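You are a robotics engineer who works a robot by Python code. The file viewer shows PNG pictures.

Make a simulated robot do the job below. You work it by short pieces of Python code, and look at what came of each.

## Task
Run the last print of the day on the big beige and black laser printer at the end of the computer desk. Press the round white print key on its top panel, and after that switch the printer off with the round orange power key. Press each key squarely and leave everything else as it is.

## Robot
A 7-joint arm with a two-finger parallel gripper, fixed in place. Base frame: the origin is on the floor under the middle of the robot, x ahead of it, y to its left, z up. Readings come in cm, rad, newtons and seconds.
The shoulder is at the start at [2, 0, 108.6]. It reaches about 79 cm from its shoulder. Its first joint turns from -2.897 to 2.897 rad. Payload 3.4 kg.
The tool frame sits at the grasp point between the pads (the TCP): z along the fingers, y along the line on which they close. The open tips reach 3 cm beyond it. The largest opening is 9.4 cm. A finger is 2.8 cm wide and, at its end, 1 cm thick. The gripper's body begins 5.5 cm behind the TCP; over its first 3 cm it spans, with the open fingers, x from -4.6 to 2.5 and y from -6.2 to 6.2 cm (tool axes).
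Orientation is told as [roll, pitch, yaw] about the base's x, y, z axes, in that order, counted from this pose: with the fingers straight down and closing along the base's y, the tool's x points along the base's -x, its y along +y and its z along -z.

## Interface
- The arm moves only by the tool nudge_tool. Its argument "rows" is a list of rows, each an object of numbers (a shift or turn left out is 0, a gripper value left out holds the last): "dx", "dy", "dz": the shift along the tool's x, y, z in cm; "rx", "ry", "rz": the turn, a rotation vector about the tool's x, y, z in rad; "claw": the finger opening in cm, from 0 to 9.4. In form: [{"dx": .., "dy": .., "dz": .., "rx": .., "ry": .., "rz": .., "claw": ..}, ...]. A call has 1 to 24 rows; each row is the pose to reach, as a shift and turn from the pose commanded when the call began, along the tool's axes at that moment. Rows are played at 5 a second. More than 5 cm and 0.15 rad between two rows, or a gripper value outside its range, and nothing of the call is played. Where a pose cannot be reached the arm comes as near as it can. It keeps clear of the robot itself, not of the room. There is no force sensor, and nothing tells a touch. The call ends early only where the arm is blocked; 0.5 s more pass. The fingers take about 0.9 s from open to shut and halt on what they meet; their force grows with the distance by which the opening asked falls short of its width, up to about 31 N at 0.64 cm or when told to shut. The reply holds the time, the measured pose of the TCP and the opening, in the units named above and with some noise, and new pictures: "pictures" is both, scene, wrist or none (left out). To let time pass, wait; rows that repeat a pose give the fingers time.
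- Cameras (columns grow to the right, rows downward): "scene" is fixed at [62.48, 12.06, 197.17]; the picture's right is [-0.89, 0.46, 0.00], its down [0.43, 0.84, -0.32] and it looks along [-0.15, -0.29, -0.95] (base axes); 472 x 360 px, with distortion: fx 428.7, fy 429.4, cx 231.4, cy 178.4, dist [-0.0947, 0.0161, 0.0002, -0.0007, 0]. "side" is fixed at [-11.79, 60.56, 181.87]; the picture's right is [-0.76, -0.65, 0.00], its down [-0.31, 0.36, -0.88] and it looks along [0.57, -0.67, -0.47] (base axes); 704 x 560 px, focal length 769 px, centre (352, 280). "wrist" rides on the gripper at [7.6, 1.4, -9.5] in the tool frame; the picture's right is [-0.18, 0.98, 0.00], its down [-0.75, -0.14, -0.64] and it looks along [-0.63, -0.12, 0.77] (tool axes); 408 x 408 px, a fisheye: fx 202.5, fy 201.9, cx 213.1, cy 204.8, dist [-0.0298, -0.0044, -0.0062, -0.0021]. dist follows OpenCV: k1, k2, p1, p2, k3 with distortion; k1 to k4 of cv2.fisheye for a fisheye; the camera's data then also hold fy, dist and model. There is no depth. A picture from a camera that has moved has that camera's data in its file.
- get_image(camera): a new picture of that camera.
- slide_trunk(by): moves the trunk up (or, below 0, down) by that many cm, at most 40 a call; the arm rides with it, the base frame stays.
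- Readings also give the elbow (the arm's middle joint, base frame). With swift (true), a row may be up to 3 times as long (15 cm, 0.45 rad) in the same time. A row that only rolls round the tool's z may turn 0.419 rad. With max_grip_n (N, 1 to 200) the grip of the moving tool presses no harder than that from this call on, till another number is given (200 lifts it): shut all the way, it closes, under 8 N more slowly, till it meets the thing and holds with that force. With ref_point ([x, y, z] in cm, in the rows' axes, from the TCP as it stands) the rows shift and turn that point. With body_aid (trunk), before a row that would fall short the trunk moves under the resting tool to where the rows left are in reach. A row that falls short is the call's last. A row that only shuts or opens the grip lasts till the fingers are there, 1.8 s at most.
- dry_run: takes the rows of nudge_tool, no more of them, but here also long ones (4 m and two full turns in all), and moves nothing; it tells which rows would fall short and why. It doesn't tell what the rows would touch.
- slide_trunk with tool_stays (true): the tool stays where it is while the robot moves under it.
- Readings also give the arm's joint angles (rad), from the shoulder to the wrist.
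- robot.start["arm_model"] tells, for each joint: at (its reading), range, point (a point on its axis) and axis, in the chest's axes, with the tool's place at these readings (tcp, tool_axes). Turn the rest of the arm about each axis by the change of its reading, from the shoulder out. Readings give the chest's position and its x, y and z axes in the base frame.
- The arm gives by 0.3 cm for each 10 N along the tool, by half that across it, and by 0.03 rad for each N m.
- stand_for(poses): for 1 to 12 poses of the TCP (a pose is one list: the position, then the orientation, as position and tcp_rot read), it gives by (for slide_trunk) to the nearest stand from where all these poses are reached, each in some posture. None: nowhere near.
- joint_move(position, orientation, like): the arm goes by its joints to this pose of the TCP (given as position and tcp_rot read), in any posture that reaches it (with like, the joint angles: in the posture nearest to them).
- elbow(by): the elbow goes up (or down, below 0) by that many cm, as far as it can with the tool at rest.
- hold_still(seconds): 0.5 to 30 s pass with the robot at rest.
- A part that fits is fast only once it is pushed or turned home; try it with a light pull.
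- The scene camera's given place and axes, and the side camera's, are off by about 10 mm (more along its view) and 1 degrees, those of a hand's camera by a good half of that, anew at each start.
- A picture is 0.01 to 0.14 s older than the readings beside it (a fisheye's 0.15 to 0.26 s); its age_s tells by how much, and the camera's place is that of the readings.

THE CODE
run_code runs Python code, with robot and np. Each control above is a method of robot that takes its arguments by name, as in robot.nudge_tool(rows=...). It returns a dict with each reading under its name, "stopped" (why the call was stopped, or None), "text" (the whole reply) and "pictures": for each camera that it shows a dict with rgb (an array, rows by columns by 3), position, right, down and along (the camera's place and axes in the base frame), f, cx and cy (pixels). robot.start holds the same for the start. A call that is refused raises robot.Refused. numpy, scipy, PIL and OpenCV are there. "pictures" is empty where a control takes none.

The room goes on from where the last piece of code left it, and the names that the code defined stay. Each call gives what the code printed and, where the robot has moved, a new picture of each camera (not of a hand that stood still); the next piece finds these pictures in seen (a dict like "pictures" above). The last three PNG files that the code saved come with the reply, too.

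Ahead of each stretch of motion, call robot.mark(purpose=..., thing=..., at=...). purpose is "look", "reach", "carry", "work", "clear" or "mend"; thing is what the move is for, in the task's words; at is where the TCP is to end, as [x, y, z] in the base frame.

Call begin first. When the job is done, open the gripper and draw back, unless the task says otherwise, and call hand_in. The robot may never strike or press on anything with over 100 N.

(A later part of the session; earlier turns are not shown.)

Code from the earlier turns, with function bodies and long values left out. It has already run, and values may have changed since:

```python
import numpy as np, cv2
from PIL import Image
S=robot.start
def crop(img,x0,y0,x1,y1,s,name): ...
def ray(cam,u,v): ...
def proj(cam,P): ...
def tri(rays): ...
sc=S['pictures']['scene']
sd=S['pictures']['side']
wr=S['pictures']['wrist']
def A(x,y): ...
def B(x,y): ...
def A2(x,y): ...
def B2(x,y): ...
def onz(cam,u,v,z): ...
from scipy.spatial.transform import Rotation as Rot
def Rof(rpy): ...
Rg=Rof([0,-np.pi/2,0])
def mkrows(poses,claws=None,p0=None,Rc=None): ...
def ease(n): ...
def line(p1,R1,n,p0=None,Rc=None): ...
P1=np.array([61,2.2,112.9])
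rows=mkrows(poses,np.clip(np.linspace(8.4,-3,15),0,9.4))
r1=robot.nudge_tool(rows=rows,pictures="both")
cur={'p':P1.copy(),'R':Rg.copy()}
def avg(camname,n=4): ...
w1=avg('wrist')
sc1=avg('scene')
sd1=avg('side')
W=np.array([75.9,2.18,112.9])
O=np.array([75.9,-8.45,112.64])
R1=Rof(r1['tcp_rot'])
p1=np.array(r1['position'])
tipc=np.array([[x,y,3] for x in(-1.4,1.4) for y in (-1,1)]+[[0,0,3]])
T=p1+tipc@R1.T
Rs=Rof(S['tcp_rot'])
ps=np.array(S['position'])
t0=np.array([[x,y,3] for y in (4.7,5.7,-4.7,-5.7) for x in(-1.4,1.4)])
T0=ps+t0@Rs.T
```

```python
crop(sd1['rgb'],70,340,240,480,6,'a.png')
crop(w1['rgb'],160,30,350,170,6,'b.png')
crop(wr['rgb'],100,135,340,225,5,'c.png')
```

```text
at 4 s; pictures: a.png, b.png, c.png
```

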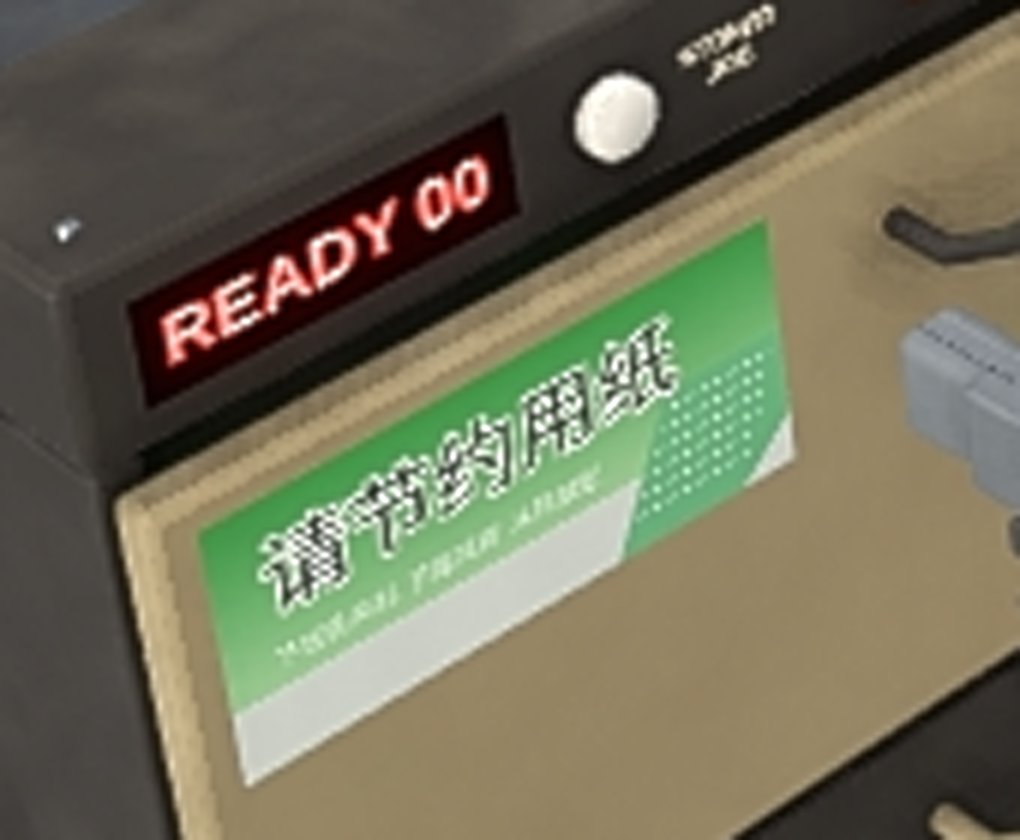

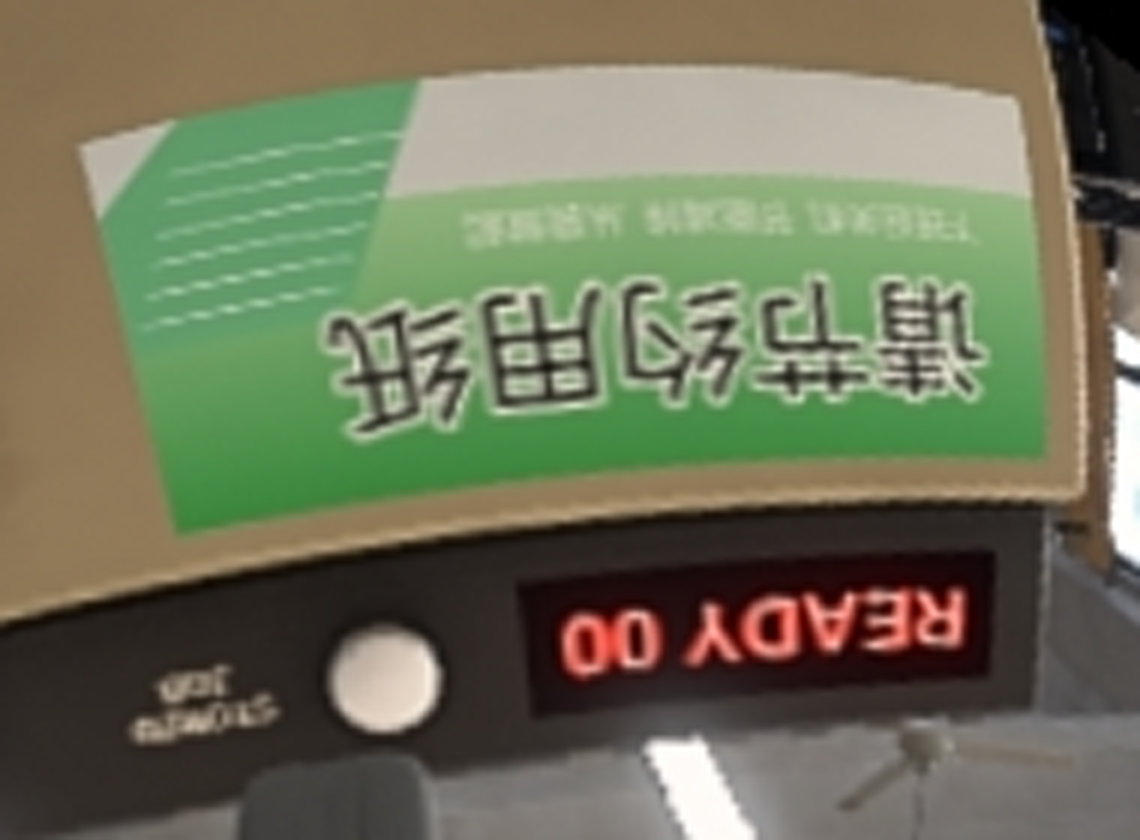

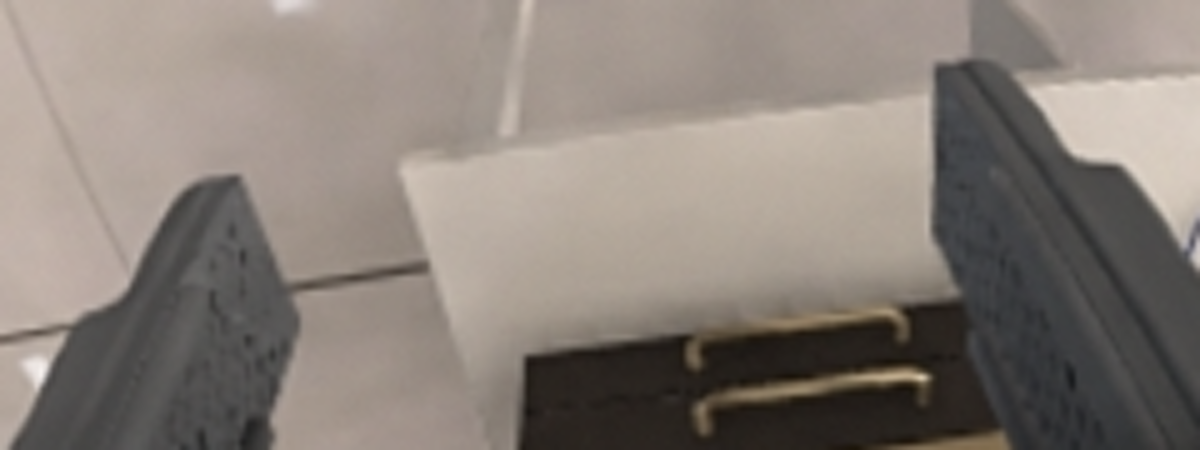

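```python
from scipy.optimize import least_squares
def C(x0,y0,s): return lambda x,y:(x0+(x+.5)/s-.5,y0+(y+.5)/s-.5)
wA=C(120,110,7);scA=C(110,220,6);sdA=C(150,310,6);wB=C(20,30,3);sdB=C(490,240,8);scB=C(290,10,10);sdC=C(70,340,6);wC=C(160,30,6);w0C=C(100,135,5)
views={'sd':('side',sd),'sc':('scene',sc),'w0':('wrist',wr),'w1':('wrist',w1)}
toolposes={0:(ps,Rs),1:(p1,R1)}
obs=[] # view, point name, uv, sigma
def add(name,sig=0.5,**kw):
    for v,uv in kw.items(): obs.append((v,name,np.array(uv,float),sig))
add('white',0.4,sd=sdC(617,118),sc=scA(209,544),w1=wA(730,231))
add('orange',0.4,sd=sdA(439,139),sc=scA(81,243),w1=wA(196,336))
add('gTR',0.5,sd=sdC(766,219),sc=scA(236,437),w1=wC(177,537))
add('gBR',0.5,sd=sdC(796,457),w1=wC(79,146))
add('gTL',0.5,sd=sdC(196,532),w1=wC(1046,458))
add('gBL',0.5,sd=sdC(248,789),w1=wC(1017,98))
add('gM',0.5,sd=sdC(623,559),w1=wC(420,78))
add('dTR',0.5,sd=sdC(504,113),w1=wC(533,719))
add('dBR',0.5,sd=sdC(521,210),w1=wC(517,583))
add('dTL',0.5,sd=sdC(128,304),w1=wC(989,677))
add('dBL',0.5,sd=sdC(146,409),w1=wC(996,549))
add('screw',0.4,sd=A2(549,298),sc=B2(304,152))
add('corner',1.0,sd=A2(628,300),sc=B2(345,96),w1=wB(76,510))
add('doorTR',1.0,sd=A2(670,490),sc=B2(450,149),w1=wB(24,456))
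add('handleR',0.8,sd=A2(440,715),sc=B2(583,422))
add('handleL',0.8,sd=A(745,535),sc=B(495,443))
add('seam',0.7,sd=A2(402,214),sc=B2(77,217))
add('desk',1.0,sd=(433,472),sc=B2(985,186),w0=w0C(399,162))
tobs=[] # view, pose, (sx, y, sz), uv, sigma
def addt(v,k,sx,y,uv,sig): tobs.append((v,k,sx,y,np.array(uv,float),sig))
addt('w0',0,1,4.7,w0C(936,64),1);addt('w0',0,-1,4.7,w0C(934,236),1);addt('w0',0,1,-4.7,w0C(240,176),1);addt('w0',0,-1,-4.7,w0C(299,320),1)
addt('w1',1,1,0,wA(668,328),1)
addt('sc',1,-1,0,scA(551,371),0.5);addt('sd',1,-1,0,sdA(441,503),0.6);addt('sd',1,1,1,sdA(426,610),1)
addt('sd',0,-1,5.7,sdB(150,777),1);addt('sd',0,1,5.7,sdB(303,838),1);addt('sd',0,-1,-4.7,sdB(470,527),.7);addt('sd',0,1,-4.7,sdB(620,581),.7)
addt('sc',0,-1,5.7,scB(409,806),1);addt('sc',0,1,5.7,scB(536,752),1);addt('sc',0,-1,-4.7,scB(124,367),1)
def adj(cam,d):
    c=dict(cam);Rm=np.array([cam['right'],cam['down'],cam['along']]).T
    Rn=Rm@Rot.from_rotvec(d[3:]).as_matrix()
    c['position']=np.array(cam['position'])+Rm@d[:3];c['right'],c['down'],c['along']=Rn.T
    return c
def solve(verbose=True,Lsig=0.15):
    names=sorted({o[1] for o in obs})
    X0=[tri([ray(views[v][1],*uv) for v,n,uv,s in obs if n==nm])[0] for nm in names]
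    x0=np.r_[np.zeros(18),3,1.4,np.ravel(X0)]
    idx={'side':0,'scene':6,'wrist':12}
    pri=np.r_[[1,1,1.5,.017,.017,.017]*2,[.6,.6,.8,.01,.01,.01]]
    def cams(x): return {v:adj(c,x[idx[t]:idx[t]+6]) for v,(t,c) in views.items()}
    def res(x):
        cs=cams(x);X=x[20:].reshape(-1,3);r=[x[:18]/pri,[(x[18]-3)/Lsig,(x[19]-1.4)/.05]]
        for v,n,uv,s in obs: r.append((proj(cs[v],X[names.index(n)])[0]-uv)/s)
        for v,k,sx,y,uv,s in tobs:
            p,R=toolposes[k]; r.append((proj(cs[v],p+R@np.array([sx*x[19],y,x[18]]))[0]-uv)/s)
        return np.concatenate(r)
    o=least_squares(res,x0,x_scale='jac');x=o.x;sg=np.sqrt(np.diag(np.linalg.inv(o.jac.T@o.jac)))
    X=dict(zip(names,x[20:].reshape(-1,3)))
    if verbose:
        print('cost',o.cost,len(o.fun),len(x));print(x[:18].reshape(3,6).round(3),x[18:20])
        for i,n in enumerate(names):print(n,X[n].round(2),sg[20+3*i:23+3*i].round(2))
        r=o.fun[20:].reshape(-1,2)
        for ob,rr in zip(obs+tobs,r):
            if np.abs(rr).max()>1.5: print(ob[:4],rr.round(1))
    return X,cams(x),x
X,cs,xx=solve()
```

```text
cost 14.91812714935859 134 74
[[ 0.381  0.021  0.618  0.015 -0.01   0.001]
 [-0.052 -0.467 -0.127  0.002 -0.001 -0.016]
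 [-0.036 -0.035  0.901 -0.005 -0.008 -0.01 ]] [2.87856988 1.35956831]
corner [ 76.01 -35.62 118.42] [0.22 0.27 0.25]
dBL [ 75.81  16.46 114.01] [0.2  0.09 0.11]
dBR [ 75.76   5.55 114.08] [0.19 0.08 0.09]
dTL [ 75.73  16.43 117.13] [0.2  0.09 0.12]
dTR [ 75.71   5.6  117.16] [0.18 0.08 0.1 ]
desk [ 55.23 -41.76  74.65] [0.4  0.51 0.74]
doorTR [ 74.27 -35.52 112.32] [0.23 0.28 0.26]
gBL [ 73.96  16.67 103.46] [0.22 0.1  0.11]
gBR [ 73.81  -0.63 103.64] [0.24 0.09 0.1 ]
gM [ 73.91   5.18 103.57] [0.23 0.08 0.1 ]
gTL [ 74.02  16.7  111.38] [0.2  0.09 0.1 ]
gTR [ 73.89  -0.6  111.46] [0.17 0.07 0.09]
handleL [ 74.04  -4.96 109.01] [0.24 0.17 0.25]
handleR [ 74.05 -24.87 109.05] [0.25 0.26 0.33]
orange [ 75.4   -7.63 115.7 ] [0.15 0.08 0.1 ]
screw [ 77.98 -34.24 118.41] [0.19 0.24 0.27]
seam [ 85.77 -35.52 118.49] [0.28 0.33 0.36]
white [ 75.36   2.61 115.62] [0.16 0.06 0.09]
('w0', 0, -1, -4.7) [1.8 0.7]
at 4 s; pictures: none, as the robot has not moved
```

```python
def go(target,n,R=None,last=None,pictures='both',via=None):
    # rows from the measured pose to a target pose
    global cur
    cur={'p':np.array(last['position'],float),'R':Rof(last['tcp_rot'])}
    R=cur['R'] if R is None else R
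    poses=line(target,R,n)
    r=robot.nudge_tool(rows=mkrows(poses),pictures=pictures)
    print(r['text']);return r
P2=np.array([69.9,2.6,115.63])
robot.mark(purpose="reach",thing="round white print key",at=P2.tolist())
cur={'p':p1.copy(),'R':Rg.copy()}
s=ease(6); sl=np.minimum(1,s*1.25)
poses=[(np.array([p1[0]+(P2[0]-p1[0])*a,p1[1]+(P2[1]-p1[1])*b,p1[2]+(P2[2]-p1[2])*b]),Rg) for a,b in zip(s,sl)]
r2=robot.nudge_tool(rows=mkrows(poses),pictures='both');print(r2['text']);print(Rof(r2['tcp_rot']).round(4))
w2=avg('wrist');sc2=avg('scene');sd2=avg('side')
crop(w2['rgb'],70,120,330,250,4,'a.png')
crop(sc2['rgb'],110,240,210,340,10,'b.png')
crop(sd2['rgb'],140,310,250,410,9,'c.png')
```

```text
time: 6.1
position: [69.78, 2.43, 115.7]
tcp_rot: [-0.217, -1.566, 0.213]
width: 0.0
joint angles: [0.565, 1.183, 1.372, 1.461, 0.305, -0.796, -0.969]
elbow: [29.49, -13.34, 120.03]
joints allow a turn about the tool's z of: [5.585, -5.411]
trunk travel left (down, up): [-20.5, 18.1]
chest position: [0.18, -0.0, 108.55]
chest axes: [[1.0, 0.0, -0.0021], [0.0, 1.0, -0.0004], [0.0021, 0.0004, 1.0]]
[[-0.0047  0.004   1.    ]
 [-0.001   1.     -0.004 ]
 [-1.     -0.001  -0.0047]]
at 6 s; pictures: scene, wrist, side, a.png, b.png, c.png
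```

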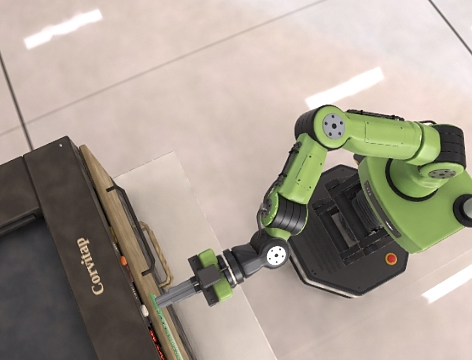

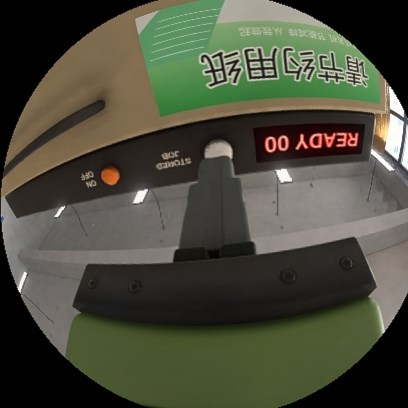

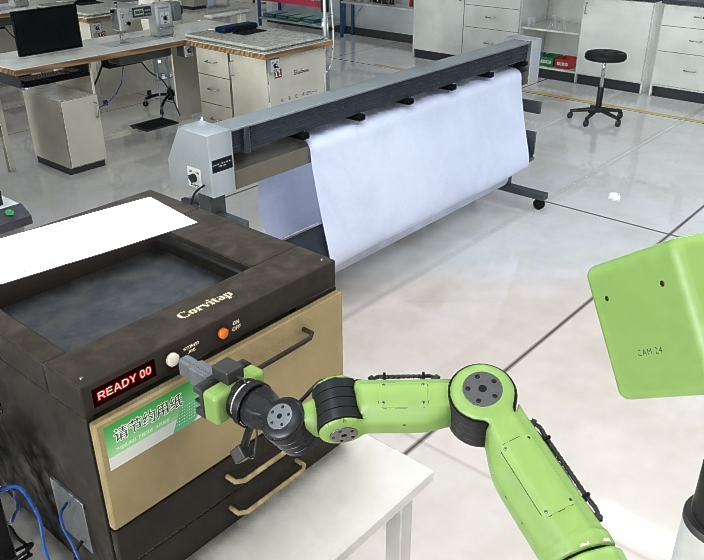

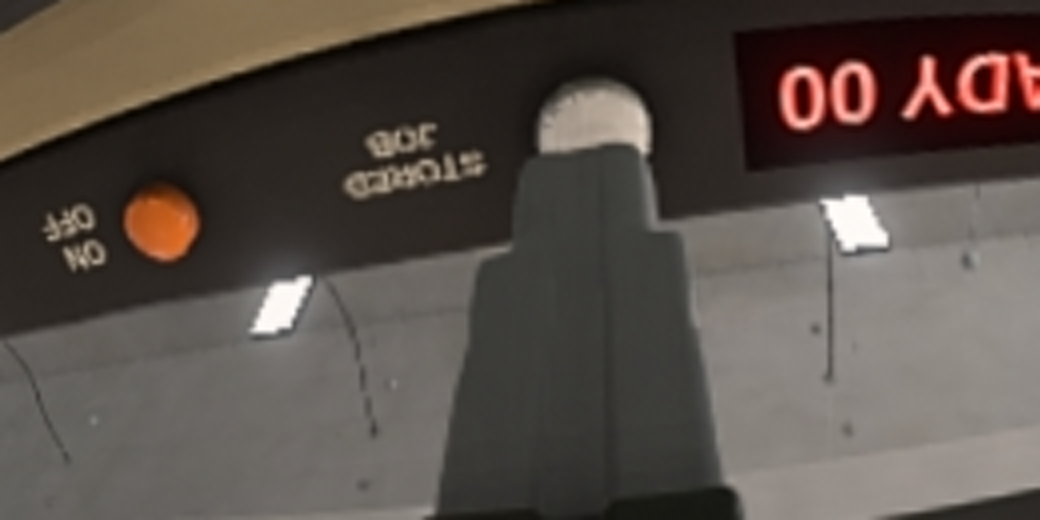

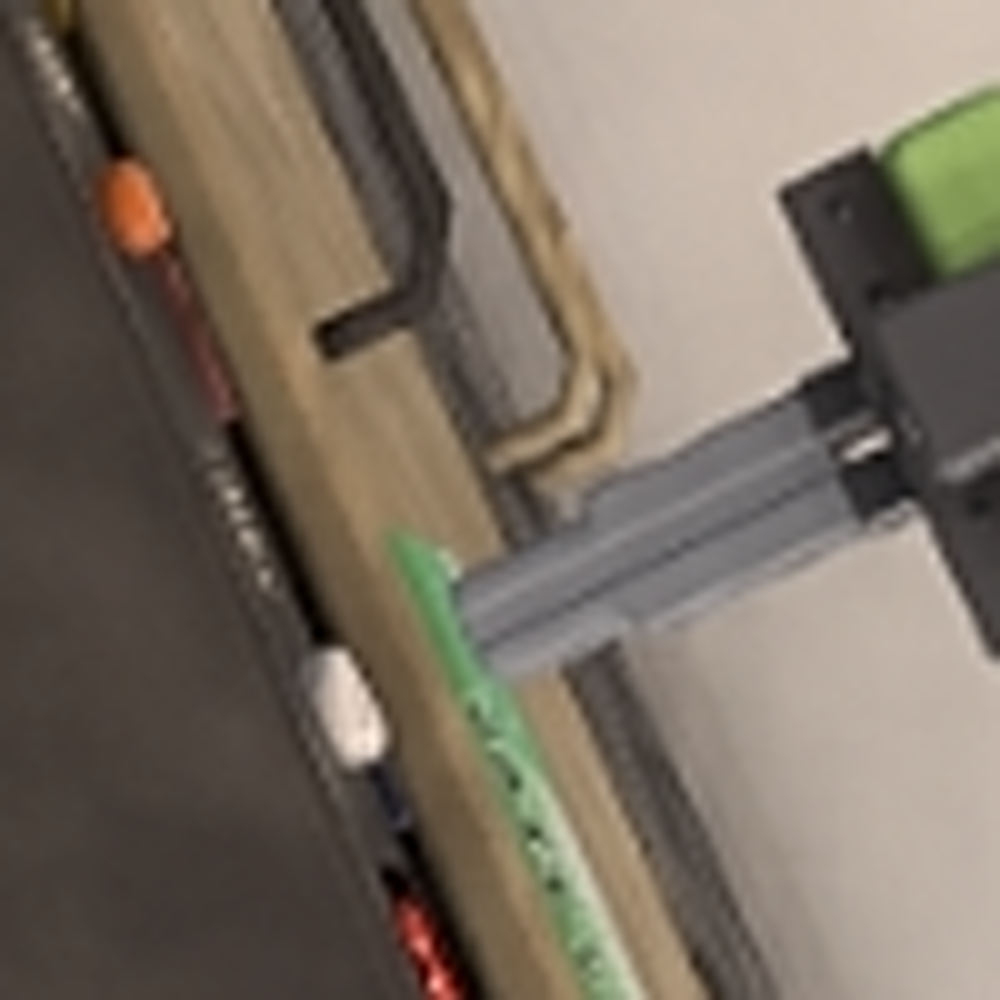

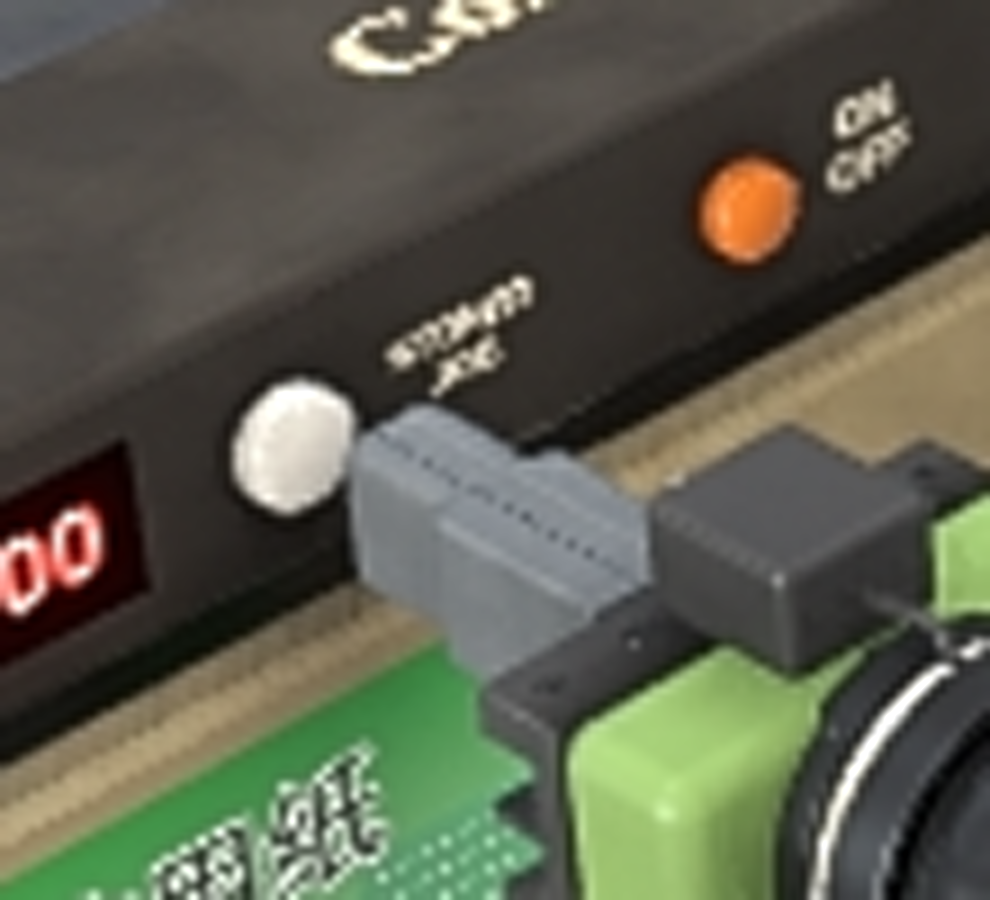

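```python
p2=np.array(r2['position']);R2=Rof(r2['tcp_rot'])
views['w2']=('wrist',w2);toolposes[2]=(p2,R2)
w2A=C(70,120,4);sc2A=C(110,240,10);sd2A=C(140,310,9)
c2=adj(w2,xx[12:18])
for n in ['white','orange','gTR','gTL','dTR','dBR','dTL','dBL','gM','corner','doorTR']: print(n,proj(c2,X[n])[0].round(1))
for nm,c,o,s_ in [('sc',cs['sc'],(110,240),10),('sd',cs['sd'],(140,310),9)]:
    print(nm,((proj(c,p2+np.array([[-1.36,0,2.88],[-1.36,1,2.88],[-1.36,-1,2.88],[1.36,1,2.88]])@R2.T)-o+.5)*s_-.5).round())
crop(w2['rgb'],240,95,400,175,7,'a.png')
crop(w2['rgb'],90,100,250,200,7,'b.png')
```

```text
white [218.7 155.4]
orange [110.2 177.7]
gTR [160.5 119.6]
gTL [380.  105.7]
dTR [256.9 164.9]
dBR [253.1 130.7]
dTL [361.1 155.5]
dBL [364.9 125.9]
gM [225.8  -2.1]
corner [ 17.1 219.3]
doorTR [ -1.7 200.3]
sc [[466. 628.]
 [488. 679.]
 [444. 577.]
 [512. 684.]]
sd [[392. 429.]
 [344. 454.]
 [439. 405.]
 [363. 588.]]
at 6 s; pictures: a.png, b.png
```

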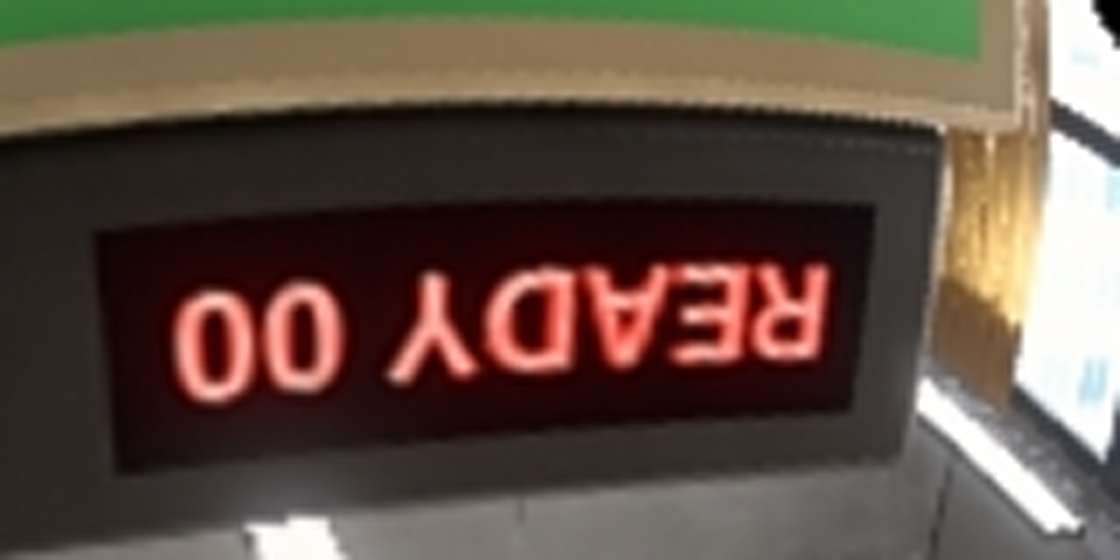

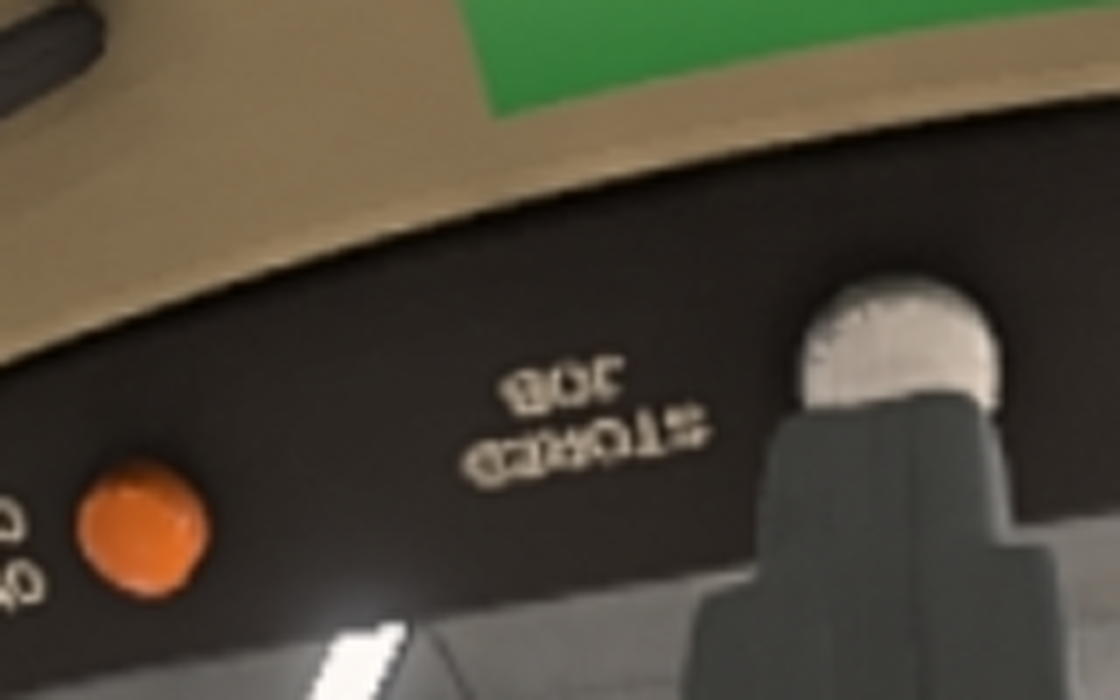

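```python
wa=C(240,95,7);wb=C(90,100,7)
add('dBR',.5,w2=wa(94,233));add('dTR',.5,w2=wa(116,474));add('dBL',.5,w2=wa(877,205));add('dTL',.5,w2=wa(851,409));add('gTL',.5,w2=wa(977,64))
add('gTR',.5,w2=wb(496,121));add('orange',.5,w2=wb(143,529));add('white',.8,w2=wb(901,372))
addt('sc',2,-1,0,sc2A(470,634),.5);addt('sd',2,-1,0,sd2A(386,425),.6)
X,cs,xx=solve()
print(p2+R2@[0,0,xx[18]])
```

```text
cost 24.133647387050864 154 74
[[-0.042 -0.444  0.596  0.011 -0.006 -0.003]
 [-0.352 -0.395 -0.084  0.003  0.003 -0.016]
 [ 0.004  0.308  0.844  0.013 -0.012 -0.013]] [2.75737859 1.3462372 ]
corner [ 75.93 -35.7  118.21] [0.21 0.25 0.24]
dBL [ 75.73  16.44 113.79] [0.16 0.07 0.08]
dBR [ 75.69   5.54 113.85] [0.16 0.05 0.05]
dTL [ 75.72  16.4  116.87] [0.16 0.07 0.08]
dTR [ 75.7    5.54 116.92] [0.15 0.05 0.06]
desk [ 54.83 -41.95  74.32] [0.37 0.47 0.69]
doorTR [ 74.12 -35.58 112.14] [0.22 0.27 0.25]
gBL [ 73.76  16.67 103.29] [0.19 0.09 0.09]
gBR [ 73.67  -0.69 103.44] [0.22 0.09 0.09]
gM [ 73.75   5.15 103.37] [0.21 0.07 0.08]
gTL [ 73.93  16.67 111.21] [0.16 0.08 0.08]
gTR [ 73.79  -0.63 111.28] [0.15 0.05 0.05]
handleL [ 73.94  -5.01 108.8 ] [0.22 0.16 0.24]
handleR [ 73.93 -24.94 108.84] [0.25 0.25 0.32]
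orange [ 75.34  -7.68 115.48] [0.14 0.06 0.07]
screw [ 77.91 -34.32 118.18] [0.19 0.22 0.24]
seam [ 85.7  -35.63 118.2 ] [0.27 0.31 0.34]
white [ 75.3    2.57 115.41] [0.14 0.05 0.05]
('w0', 'desk', array([179.4, 167. ]), 1.0) [0.5 2.2]
('w0', 0, 1, -4.7) [ 1.7 -0.8]
('w0', 0, -1, -4.7) [2.  0.5]
('w1', 1, 1, 0) [-1.  -1.7]
[ 72.53732626   2.41896397 115.68708492]
at 6 s; pictures: none, as the robot has not moved
```

```python
robot.mark(purpose="work",thing="round white print key",at=[72.9,2.57,115.47])
cur={'p':p2.copy(),'R':Rg.copy()}
dy,dz=2.57-p2[1],115.47-p2[2]
poses=[(p2+[a,dy*b,dz*b],Rg) for a,b in [(0.8,.6),(1.6,1),(2.2,1),(2.6,1),(2.9,1),(3.12,1)]]
cmd=poses[-1][0].copy()
r3=robot.nudge_tool(rows=mkrows(poses),pictures='both');print(r3['text'],cmd)
w3=r3['pictures']['wrist'];sc3=r3['pictures']['scene']
crop(w3['rgb'],70,110,400,250,3,'a.png')
crop(sc3['rgb'],110,240,210,340,10,'b.png')
```

```text
time: 7.6
position: [72.55, 2.63, 115.43]
tcp_rot: [-0.696, -1.569, 0.688]
width: 0.0
joint angles: [0.478, 1.215, 1.311, 1.274, 0.243, -0.702, -1.014]
elbow: [30.59, -11.05, 118.94]
joints allow a turn about the tool's z of: [5.585, -5.411]
trunk travel left (down, up): [-20.5, 18.1]
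chest position: [-0.02, 0.03, 108.59]
chest axes: [[1.0, -0.0001, -0.0001], [0.0001, 1.0, 0.0], [0.0001, 0.0, 1.0]] [ 72.9    2.57 115.47]
at 8 s; pictures: scene, wrist, side, a.png, b.png
```

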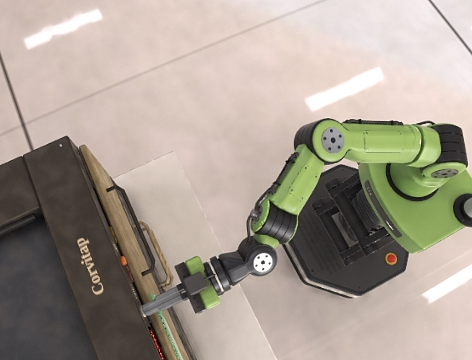

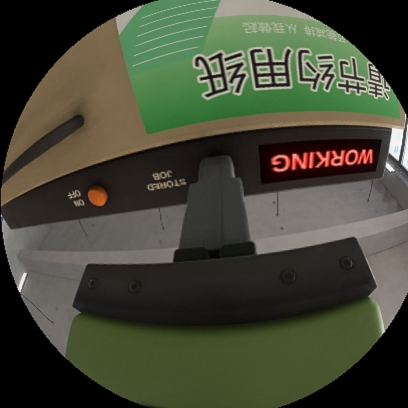

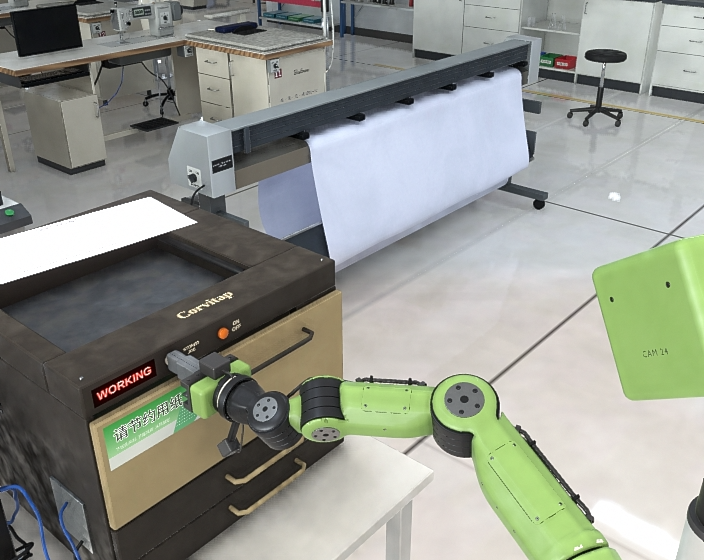

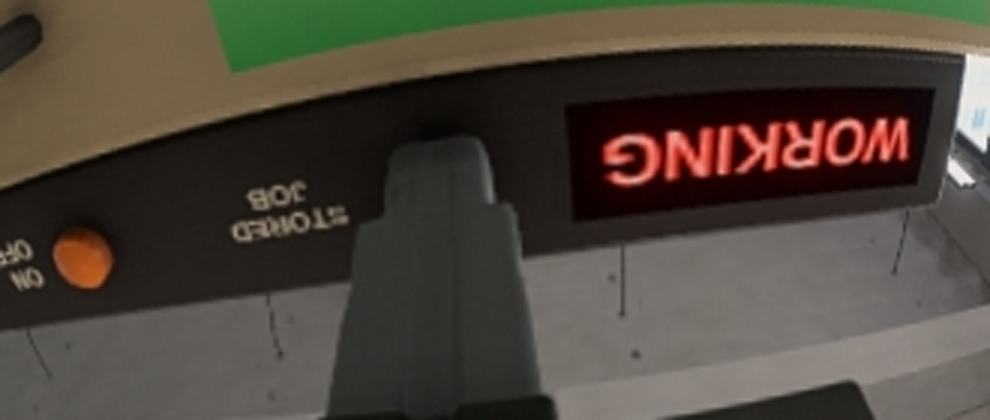

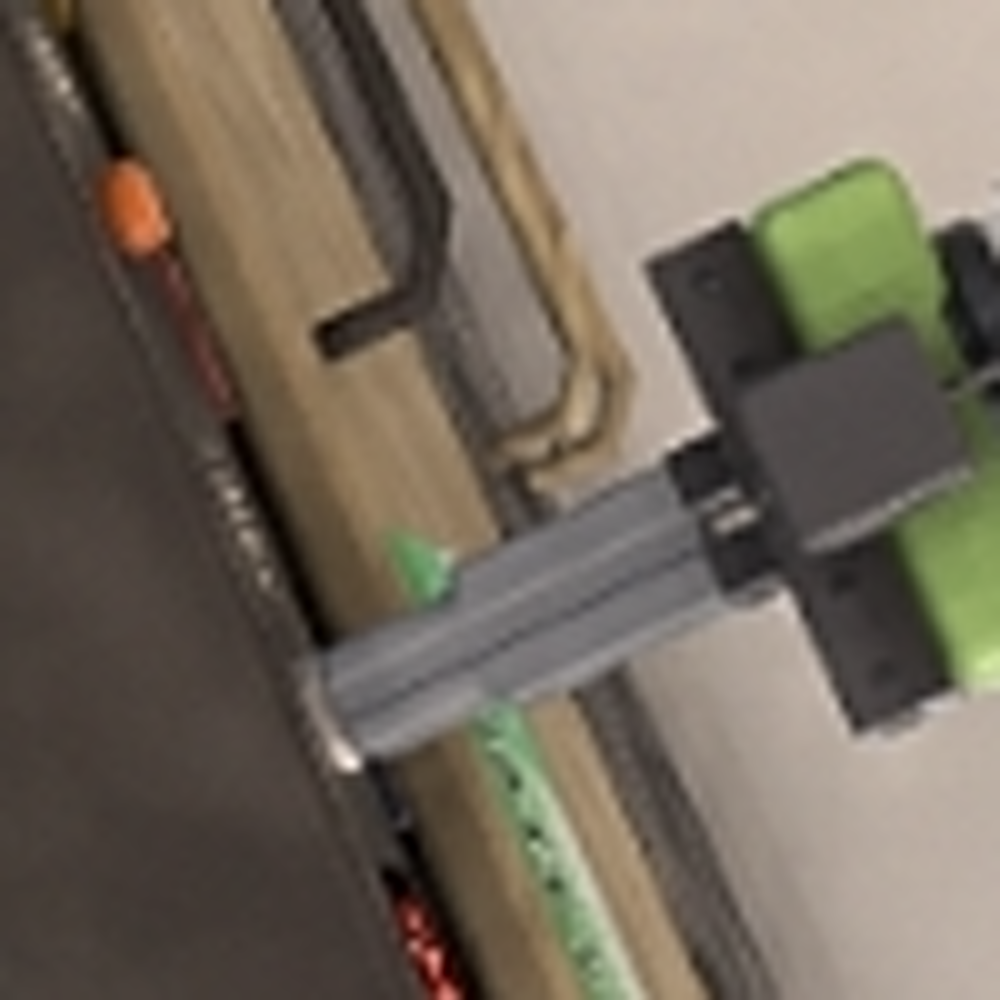

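```python
cur={'p':cmd.copy(),'R':Rg.copy()}
P4=np.array([69.8,-7.68,115.5])
robot.mark(purpose="reach",thing="round orange power key",at=P4.tolist())
way=[(72.0,2.57),(70.7,2.5),(69.7,1.5),(69.3,-0.8),(69.2,-3.6),(69.3,-6.1),(69.55,-7.35),(69.8,-7.68)]
poses=[(np.array([x,y,115.47+0.03*i/7]),Rg) for i,(x,y) in enumerate(way)]
r4=robot.nudge_tool(rows=mkrows(poses),pictures='both');print(r4['text'])
cmd=P4.copy()
crop(r4['pictures']['wrist']['rgb'],140,90,408,230,4,'a.png')
crop(r4['pictures']['side']['rgb'],70,290,290,420,5,'b.png')
```

```text
time: 9.5
position: [69.92, -7.51, 115.35]
tcp_rot: [-0.1, -1.567, 0.096]
width: 0.0
joint angles: [0.764, 1.189, 1.304, 1.438, 0.098, -0.604, -1.059]
elbow: [26.2, -18.32, 119.79]
joints allow a turn about the tool's z of: [5.236, -5.76]
trunk travel left (down, up): [-20.5, 18.1]
chest position: [0.38, -0.02, 108.63]
chest axes: [[1.0, 0.0, -0.0019], [0.0, 1.0, 0.0], [0.0019, 0.0, 1.0]]
Traceback (most recent call last):
  File "code14", line 10, in <module>
    crop(r4['pictures']['side']['rgb'],70,290,290,420,5,'b.png')
         ~~~~~~~~~~~~~~^^^^^^^^
KeyError: 'side'
at 10 s; pictures: scene, wrist, side, a.png
```

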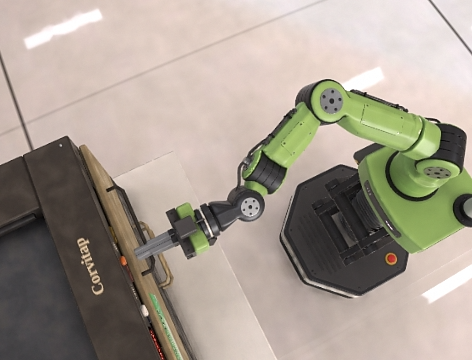

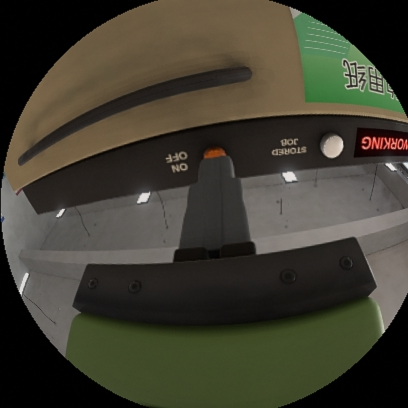

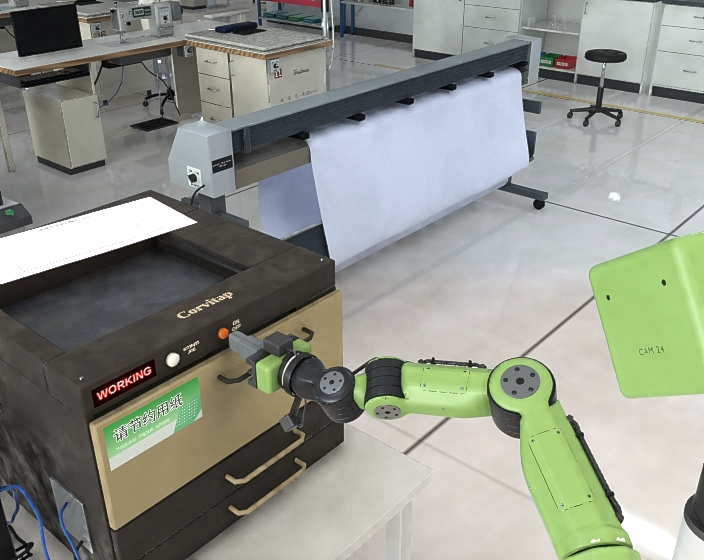

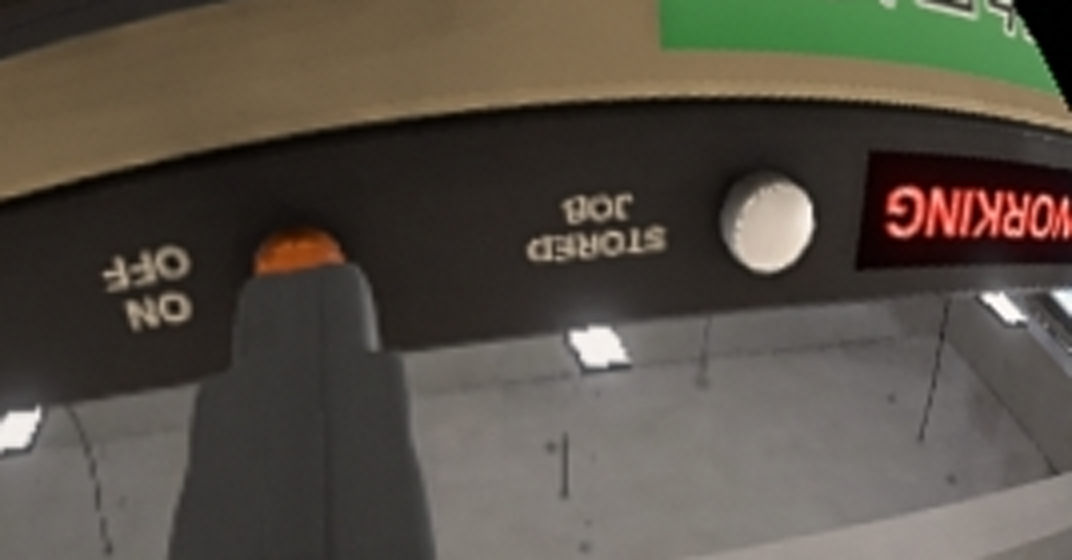

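```python
def disp(img): return img[355:412,88:162].astype(float)
ref=disp(seen['side']['rgb'])
strip=[]
for i in range(15):
    h=robot.hold_still(seconds=2)
    im=robot.get_image(camera='side')['pictures']['side']['rgb']
    d=np.abs(disp(im)-ref)[...,0]; strip.append(im[355:412,88:162])
    print(h['time'],d.mean().round(1),(d>80).sum())
    if (d>80).sum()>40: break
Image.fromarray(cv2.resize(np.hstack(strip[-4:]),None,fx=4,fy=4,interpolation=cv2.INTER_CUBIC)).save('a.png')
print(h['text'])
```

```text
11.5 1.1 0
13.5 1.1 0
15.5 9.8 189
time: 15.5
position: [69.93, -7.48, 115.36]
tcp_rot: [-0.169, -1.567, 0.168]
width: 0.0
joint angles: [0.764, 1.189, 1.304, 1.438, 0.098, -0.604, -1.059]
elbow: [26.2, -18.32, 119.79]
trunk travel left (down, up): [-20.5, 18.1]
chest position: [0.38, -0.02, 108.63]
chest axes: [[1.0, 0.0, -0.0019], [0.0, 1.0, 0.0], [0.0019, 0.0, 1.0]]
at 16 s; pictures: scene, wrist, side, a.png
```

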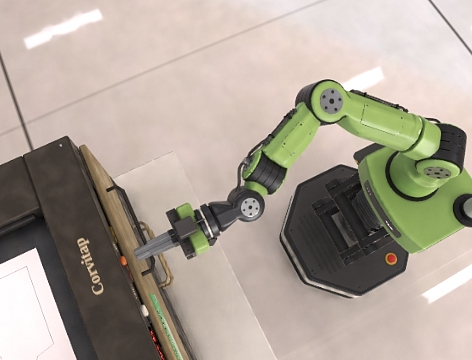

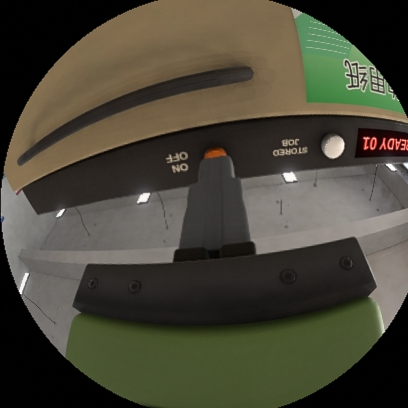

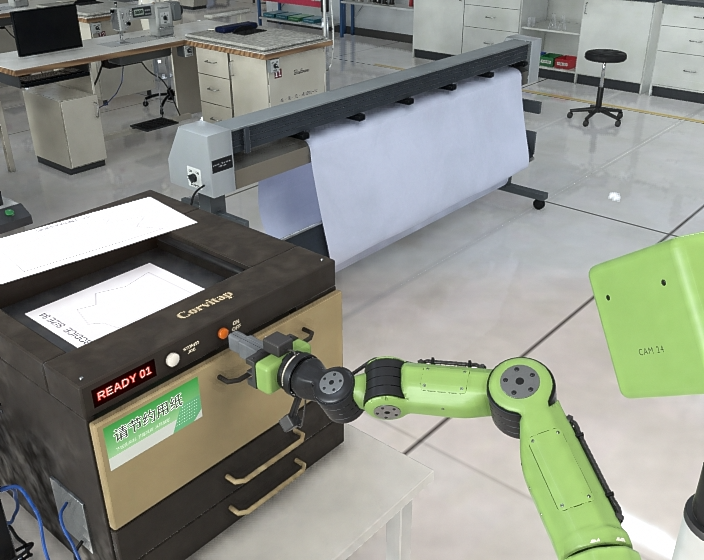

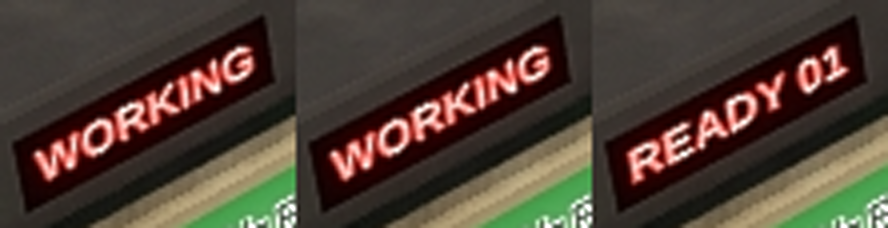

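```python
w4=avg('wrist');c4=adj(w4,xx[12:18])
p4=(np.array(h['position'])+np.array(r4['position']))/2
th=np.linspace(0,2*np.pi,40)
im=cv2.resize(w4['rgb'][120:190,180:360],None,fx=6,fy=6,interpolation=cv2.INTER_CUBIC)
for n,rad in [('orange',.88),('white',1.15)]:
    for q in (proj(c4,X[n]+np.c_[0*th,rad*np.cos(th),rad*np.sin(th)])-[180,120]+.5)*6-.5:
        cv2.circle(im,tuple(int(round(a)) for a in q),1,(0,255,255),-1)
Image.fromarray(im).save('a.png');print(p4)
```

```text
[ 69.925  -7.495 115.355]
at 16 s; pictures: a.png
```

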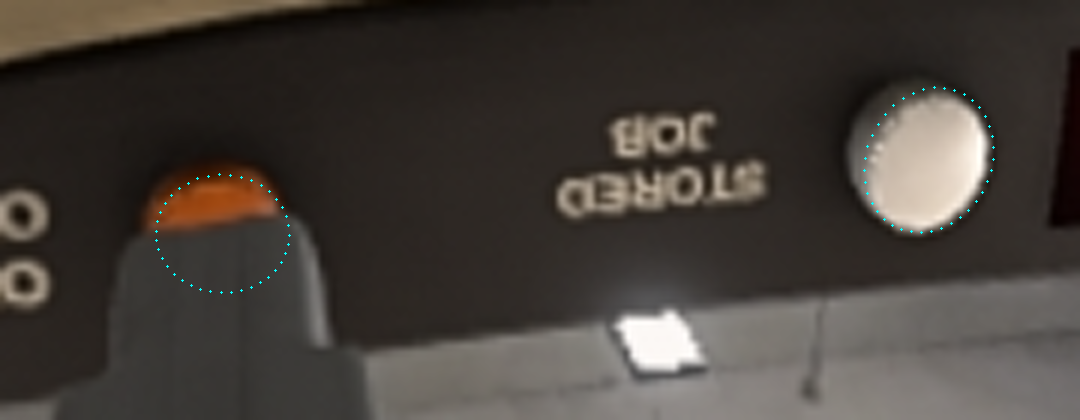

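```python
robot.mark(purpose="work",thing="round orange power key",at=[72.95,-7.72,115.47])
cur={'p':p4.copy(),'R':Rg.copy()}
dy,dz=-7.72-p4[1],115.47-p4[2]
poses=[(p4+[a,dy*b,dz*b],Rg) for a,b in [(0.8,.6),(1.55,1),(2.15,1),(2.55,1),(2.85,1),(3.05,1)]]
cmd=poses[-1][0].copy()
r5=robot.nudge_tool(rows=mkrows(poses),pictures='both');print(r5['text'],cmd)
```

```text
time: 17.1
position: [72.68, -7.74, 115.48]
tcp_rot: [-0.266, -1.568, 0.265]
width: 0.0
joint angles: [0.679, 1.218, 1.271, 1.251, 0.086, -0.503, -1.077]
elbow: [28.09, -16.71, 118.86]
joints allow a turn about the tool's z of: [5.236, -5.585]
trunk travel left (down, up): [-20.5, 18.1]
chest position: [0.02, 0.02, 108.71]
chest axes: [[1.0, -0.0001, -0.0008], [0.0001, 1.0, 0.0001], [0.0008, -0.0001, 1.0]] [ 72.975  -7.72  115.47 ]
at 17 s; pictures: scene, wrist, side
```

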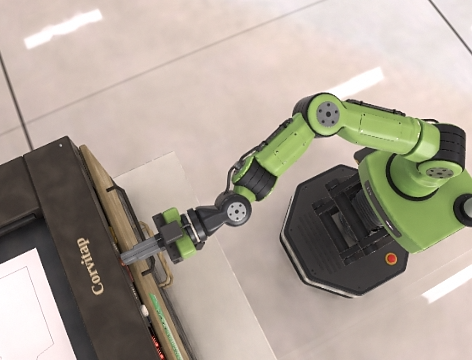

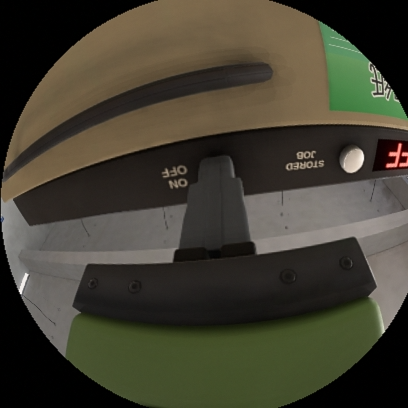

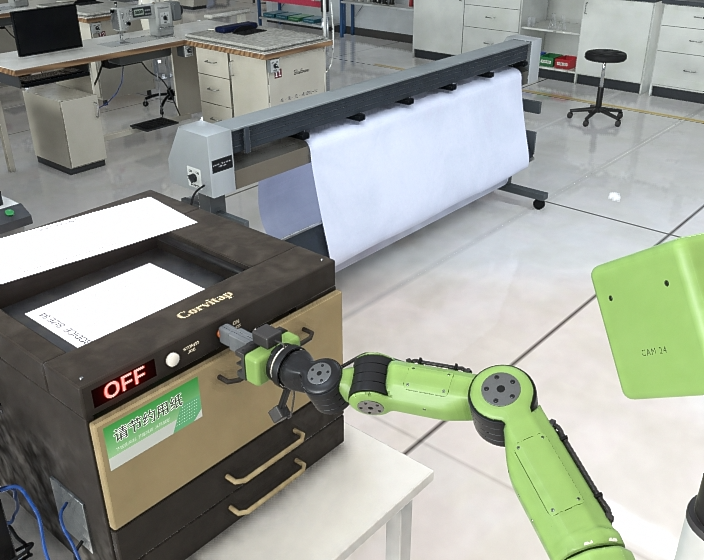

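```python
cur={'p':cmd.copy(),'R':Rg.copy()}
back=[1.0,3.0,6.0,9.5,12.5,14.3,15.0]
robot.mark(purpose="clear",thing="round orange power key",at=(cmd-[15,0,0]).tolist())
poses=[(cmd-[b,0,0],Rg) for b in back]
rows=mkrows(poses,[0,0,2,4.5,7,9.4,9.4])
print(robot.dry_run(rows=rows)['text'])
r6=robot.nudge_tool(rows=rows,pictures='both');print(r6['text'])
```

```text
every row is in reach
time: 19.0
position: [58.06, -7.89, 115.42]
tcp_rot: [-0.697, -1.565, 0.7]
width: 9.4
joint angles: [1.082, 1.051, 1.407, 2.028, 0.134, -0.871, -0.932]
elbow: [18.32, -23.37, 124.04]
joints allow a turn about the tool's z of: [4.538, -2.269]
trunk travel left (down, up): [-20.5, 18.1]
chest position: [0.19, -0.05, 108.58]
chest axes: [[1.0, 0.0, -0.0015], [0.0, 1.0, 0.0001], [0.0015, -0.0001, 1.0]]
at 19 s; pictures: scene, wrist, side
```

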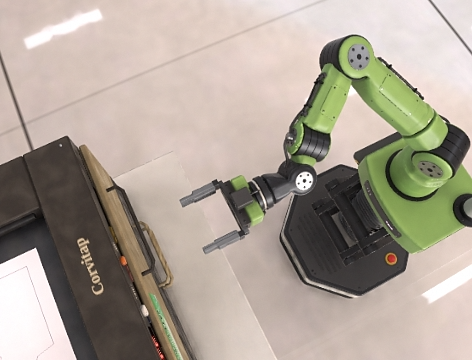

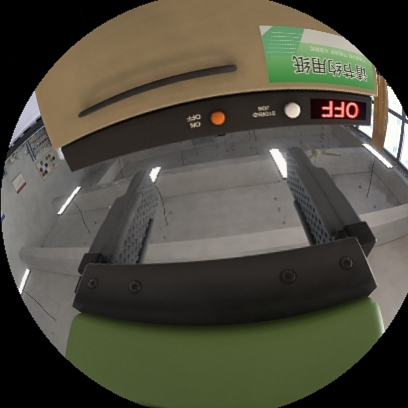

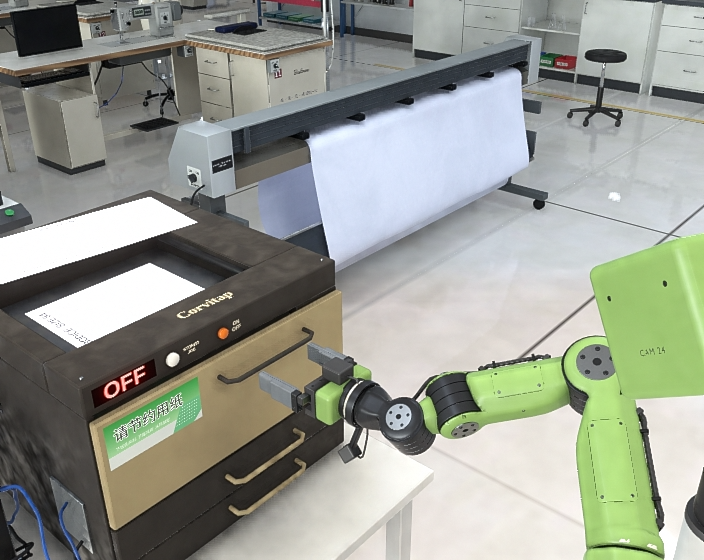

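Request:
hand_in()

```text
Handed in.
```

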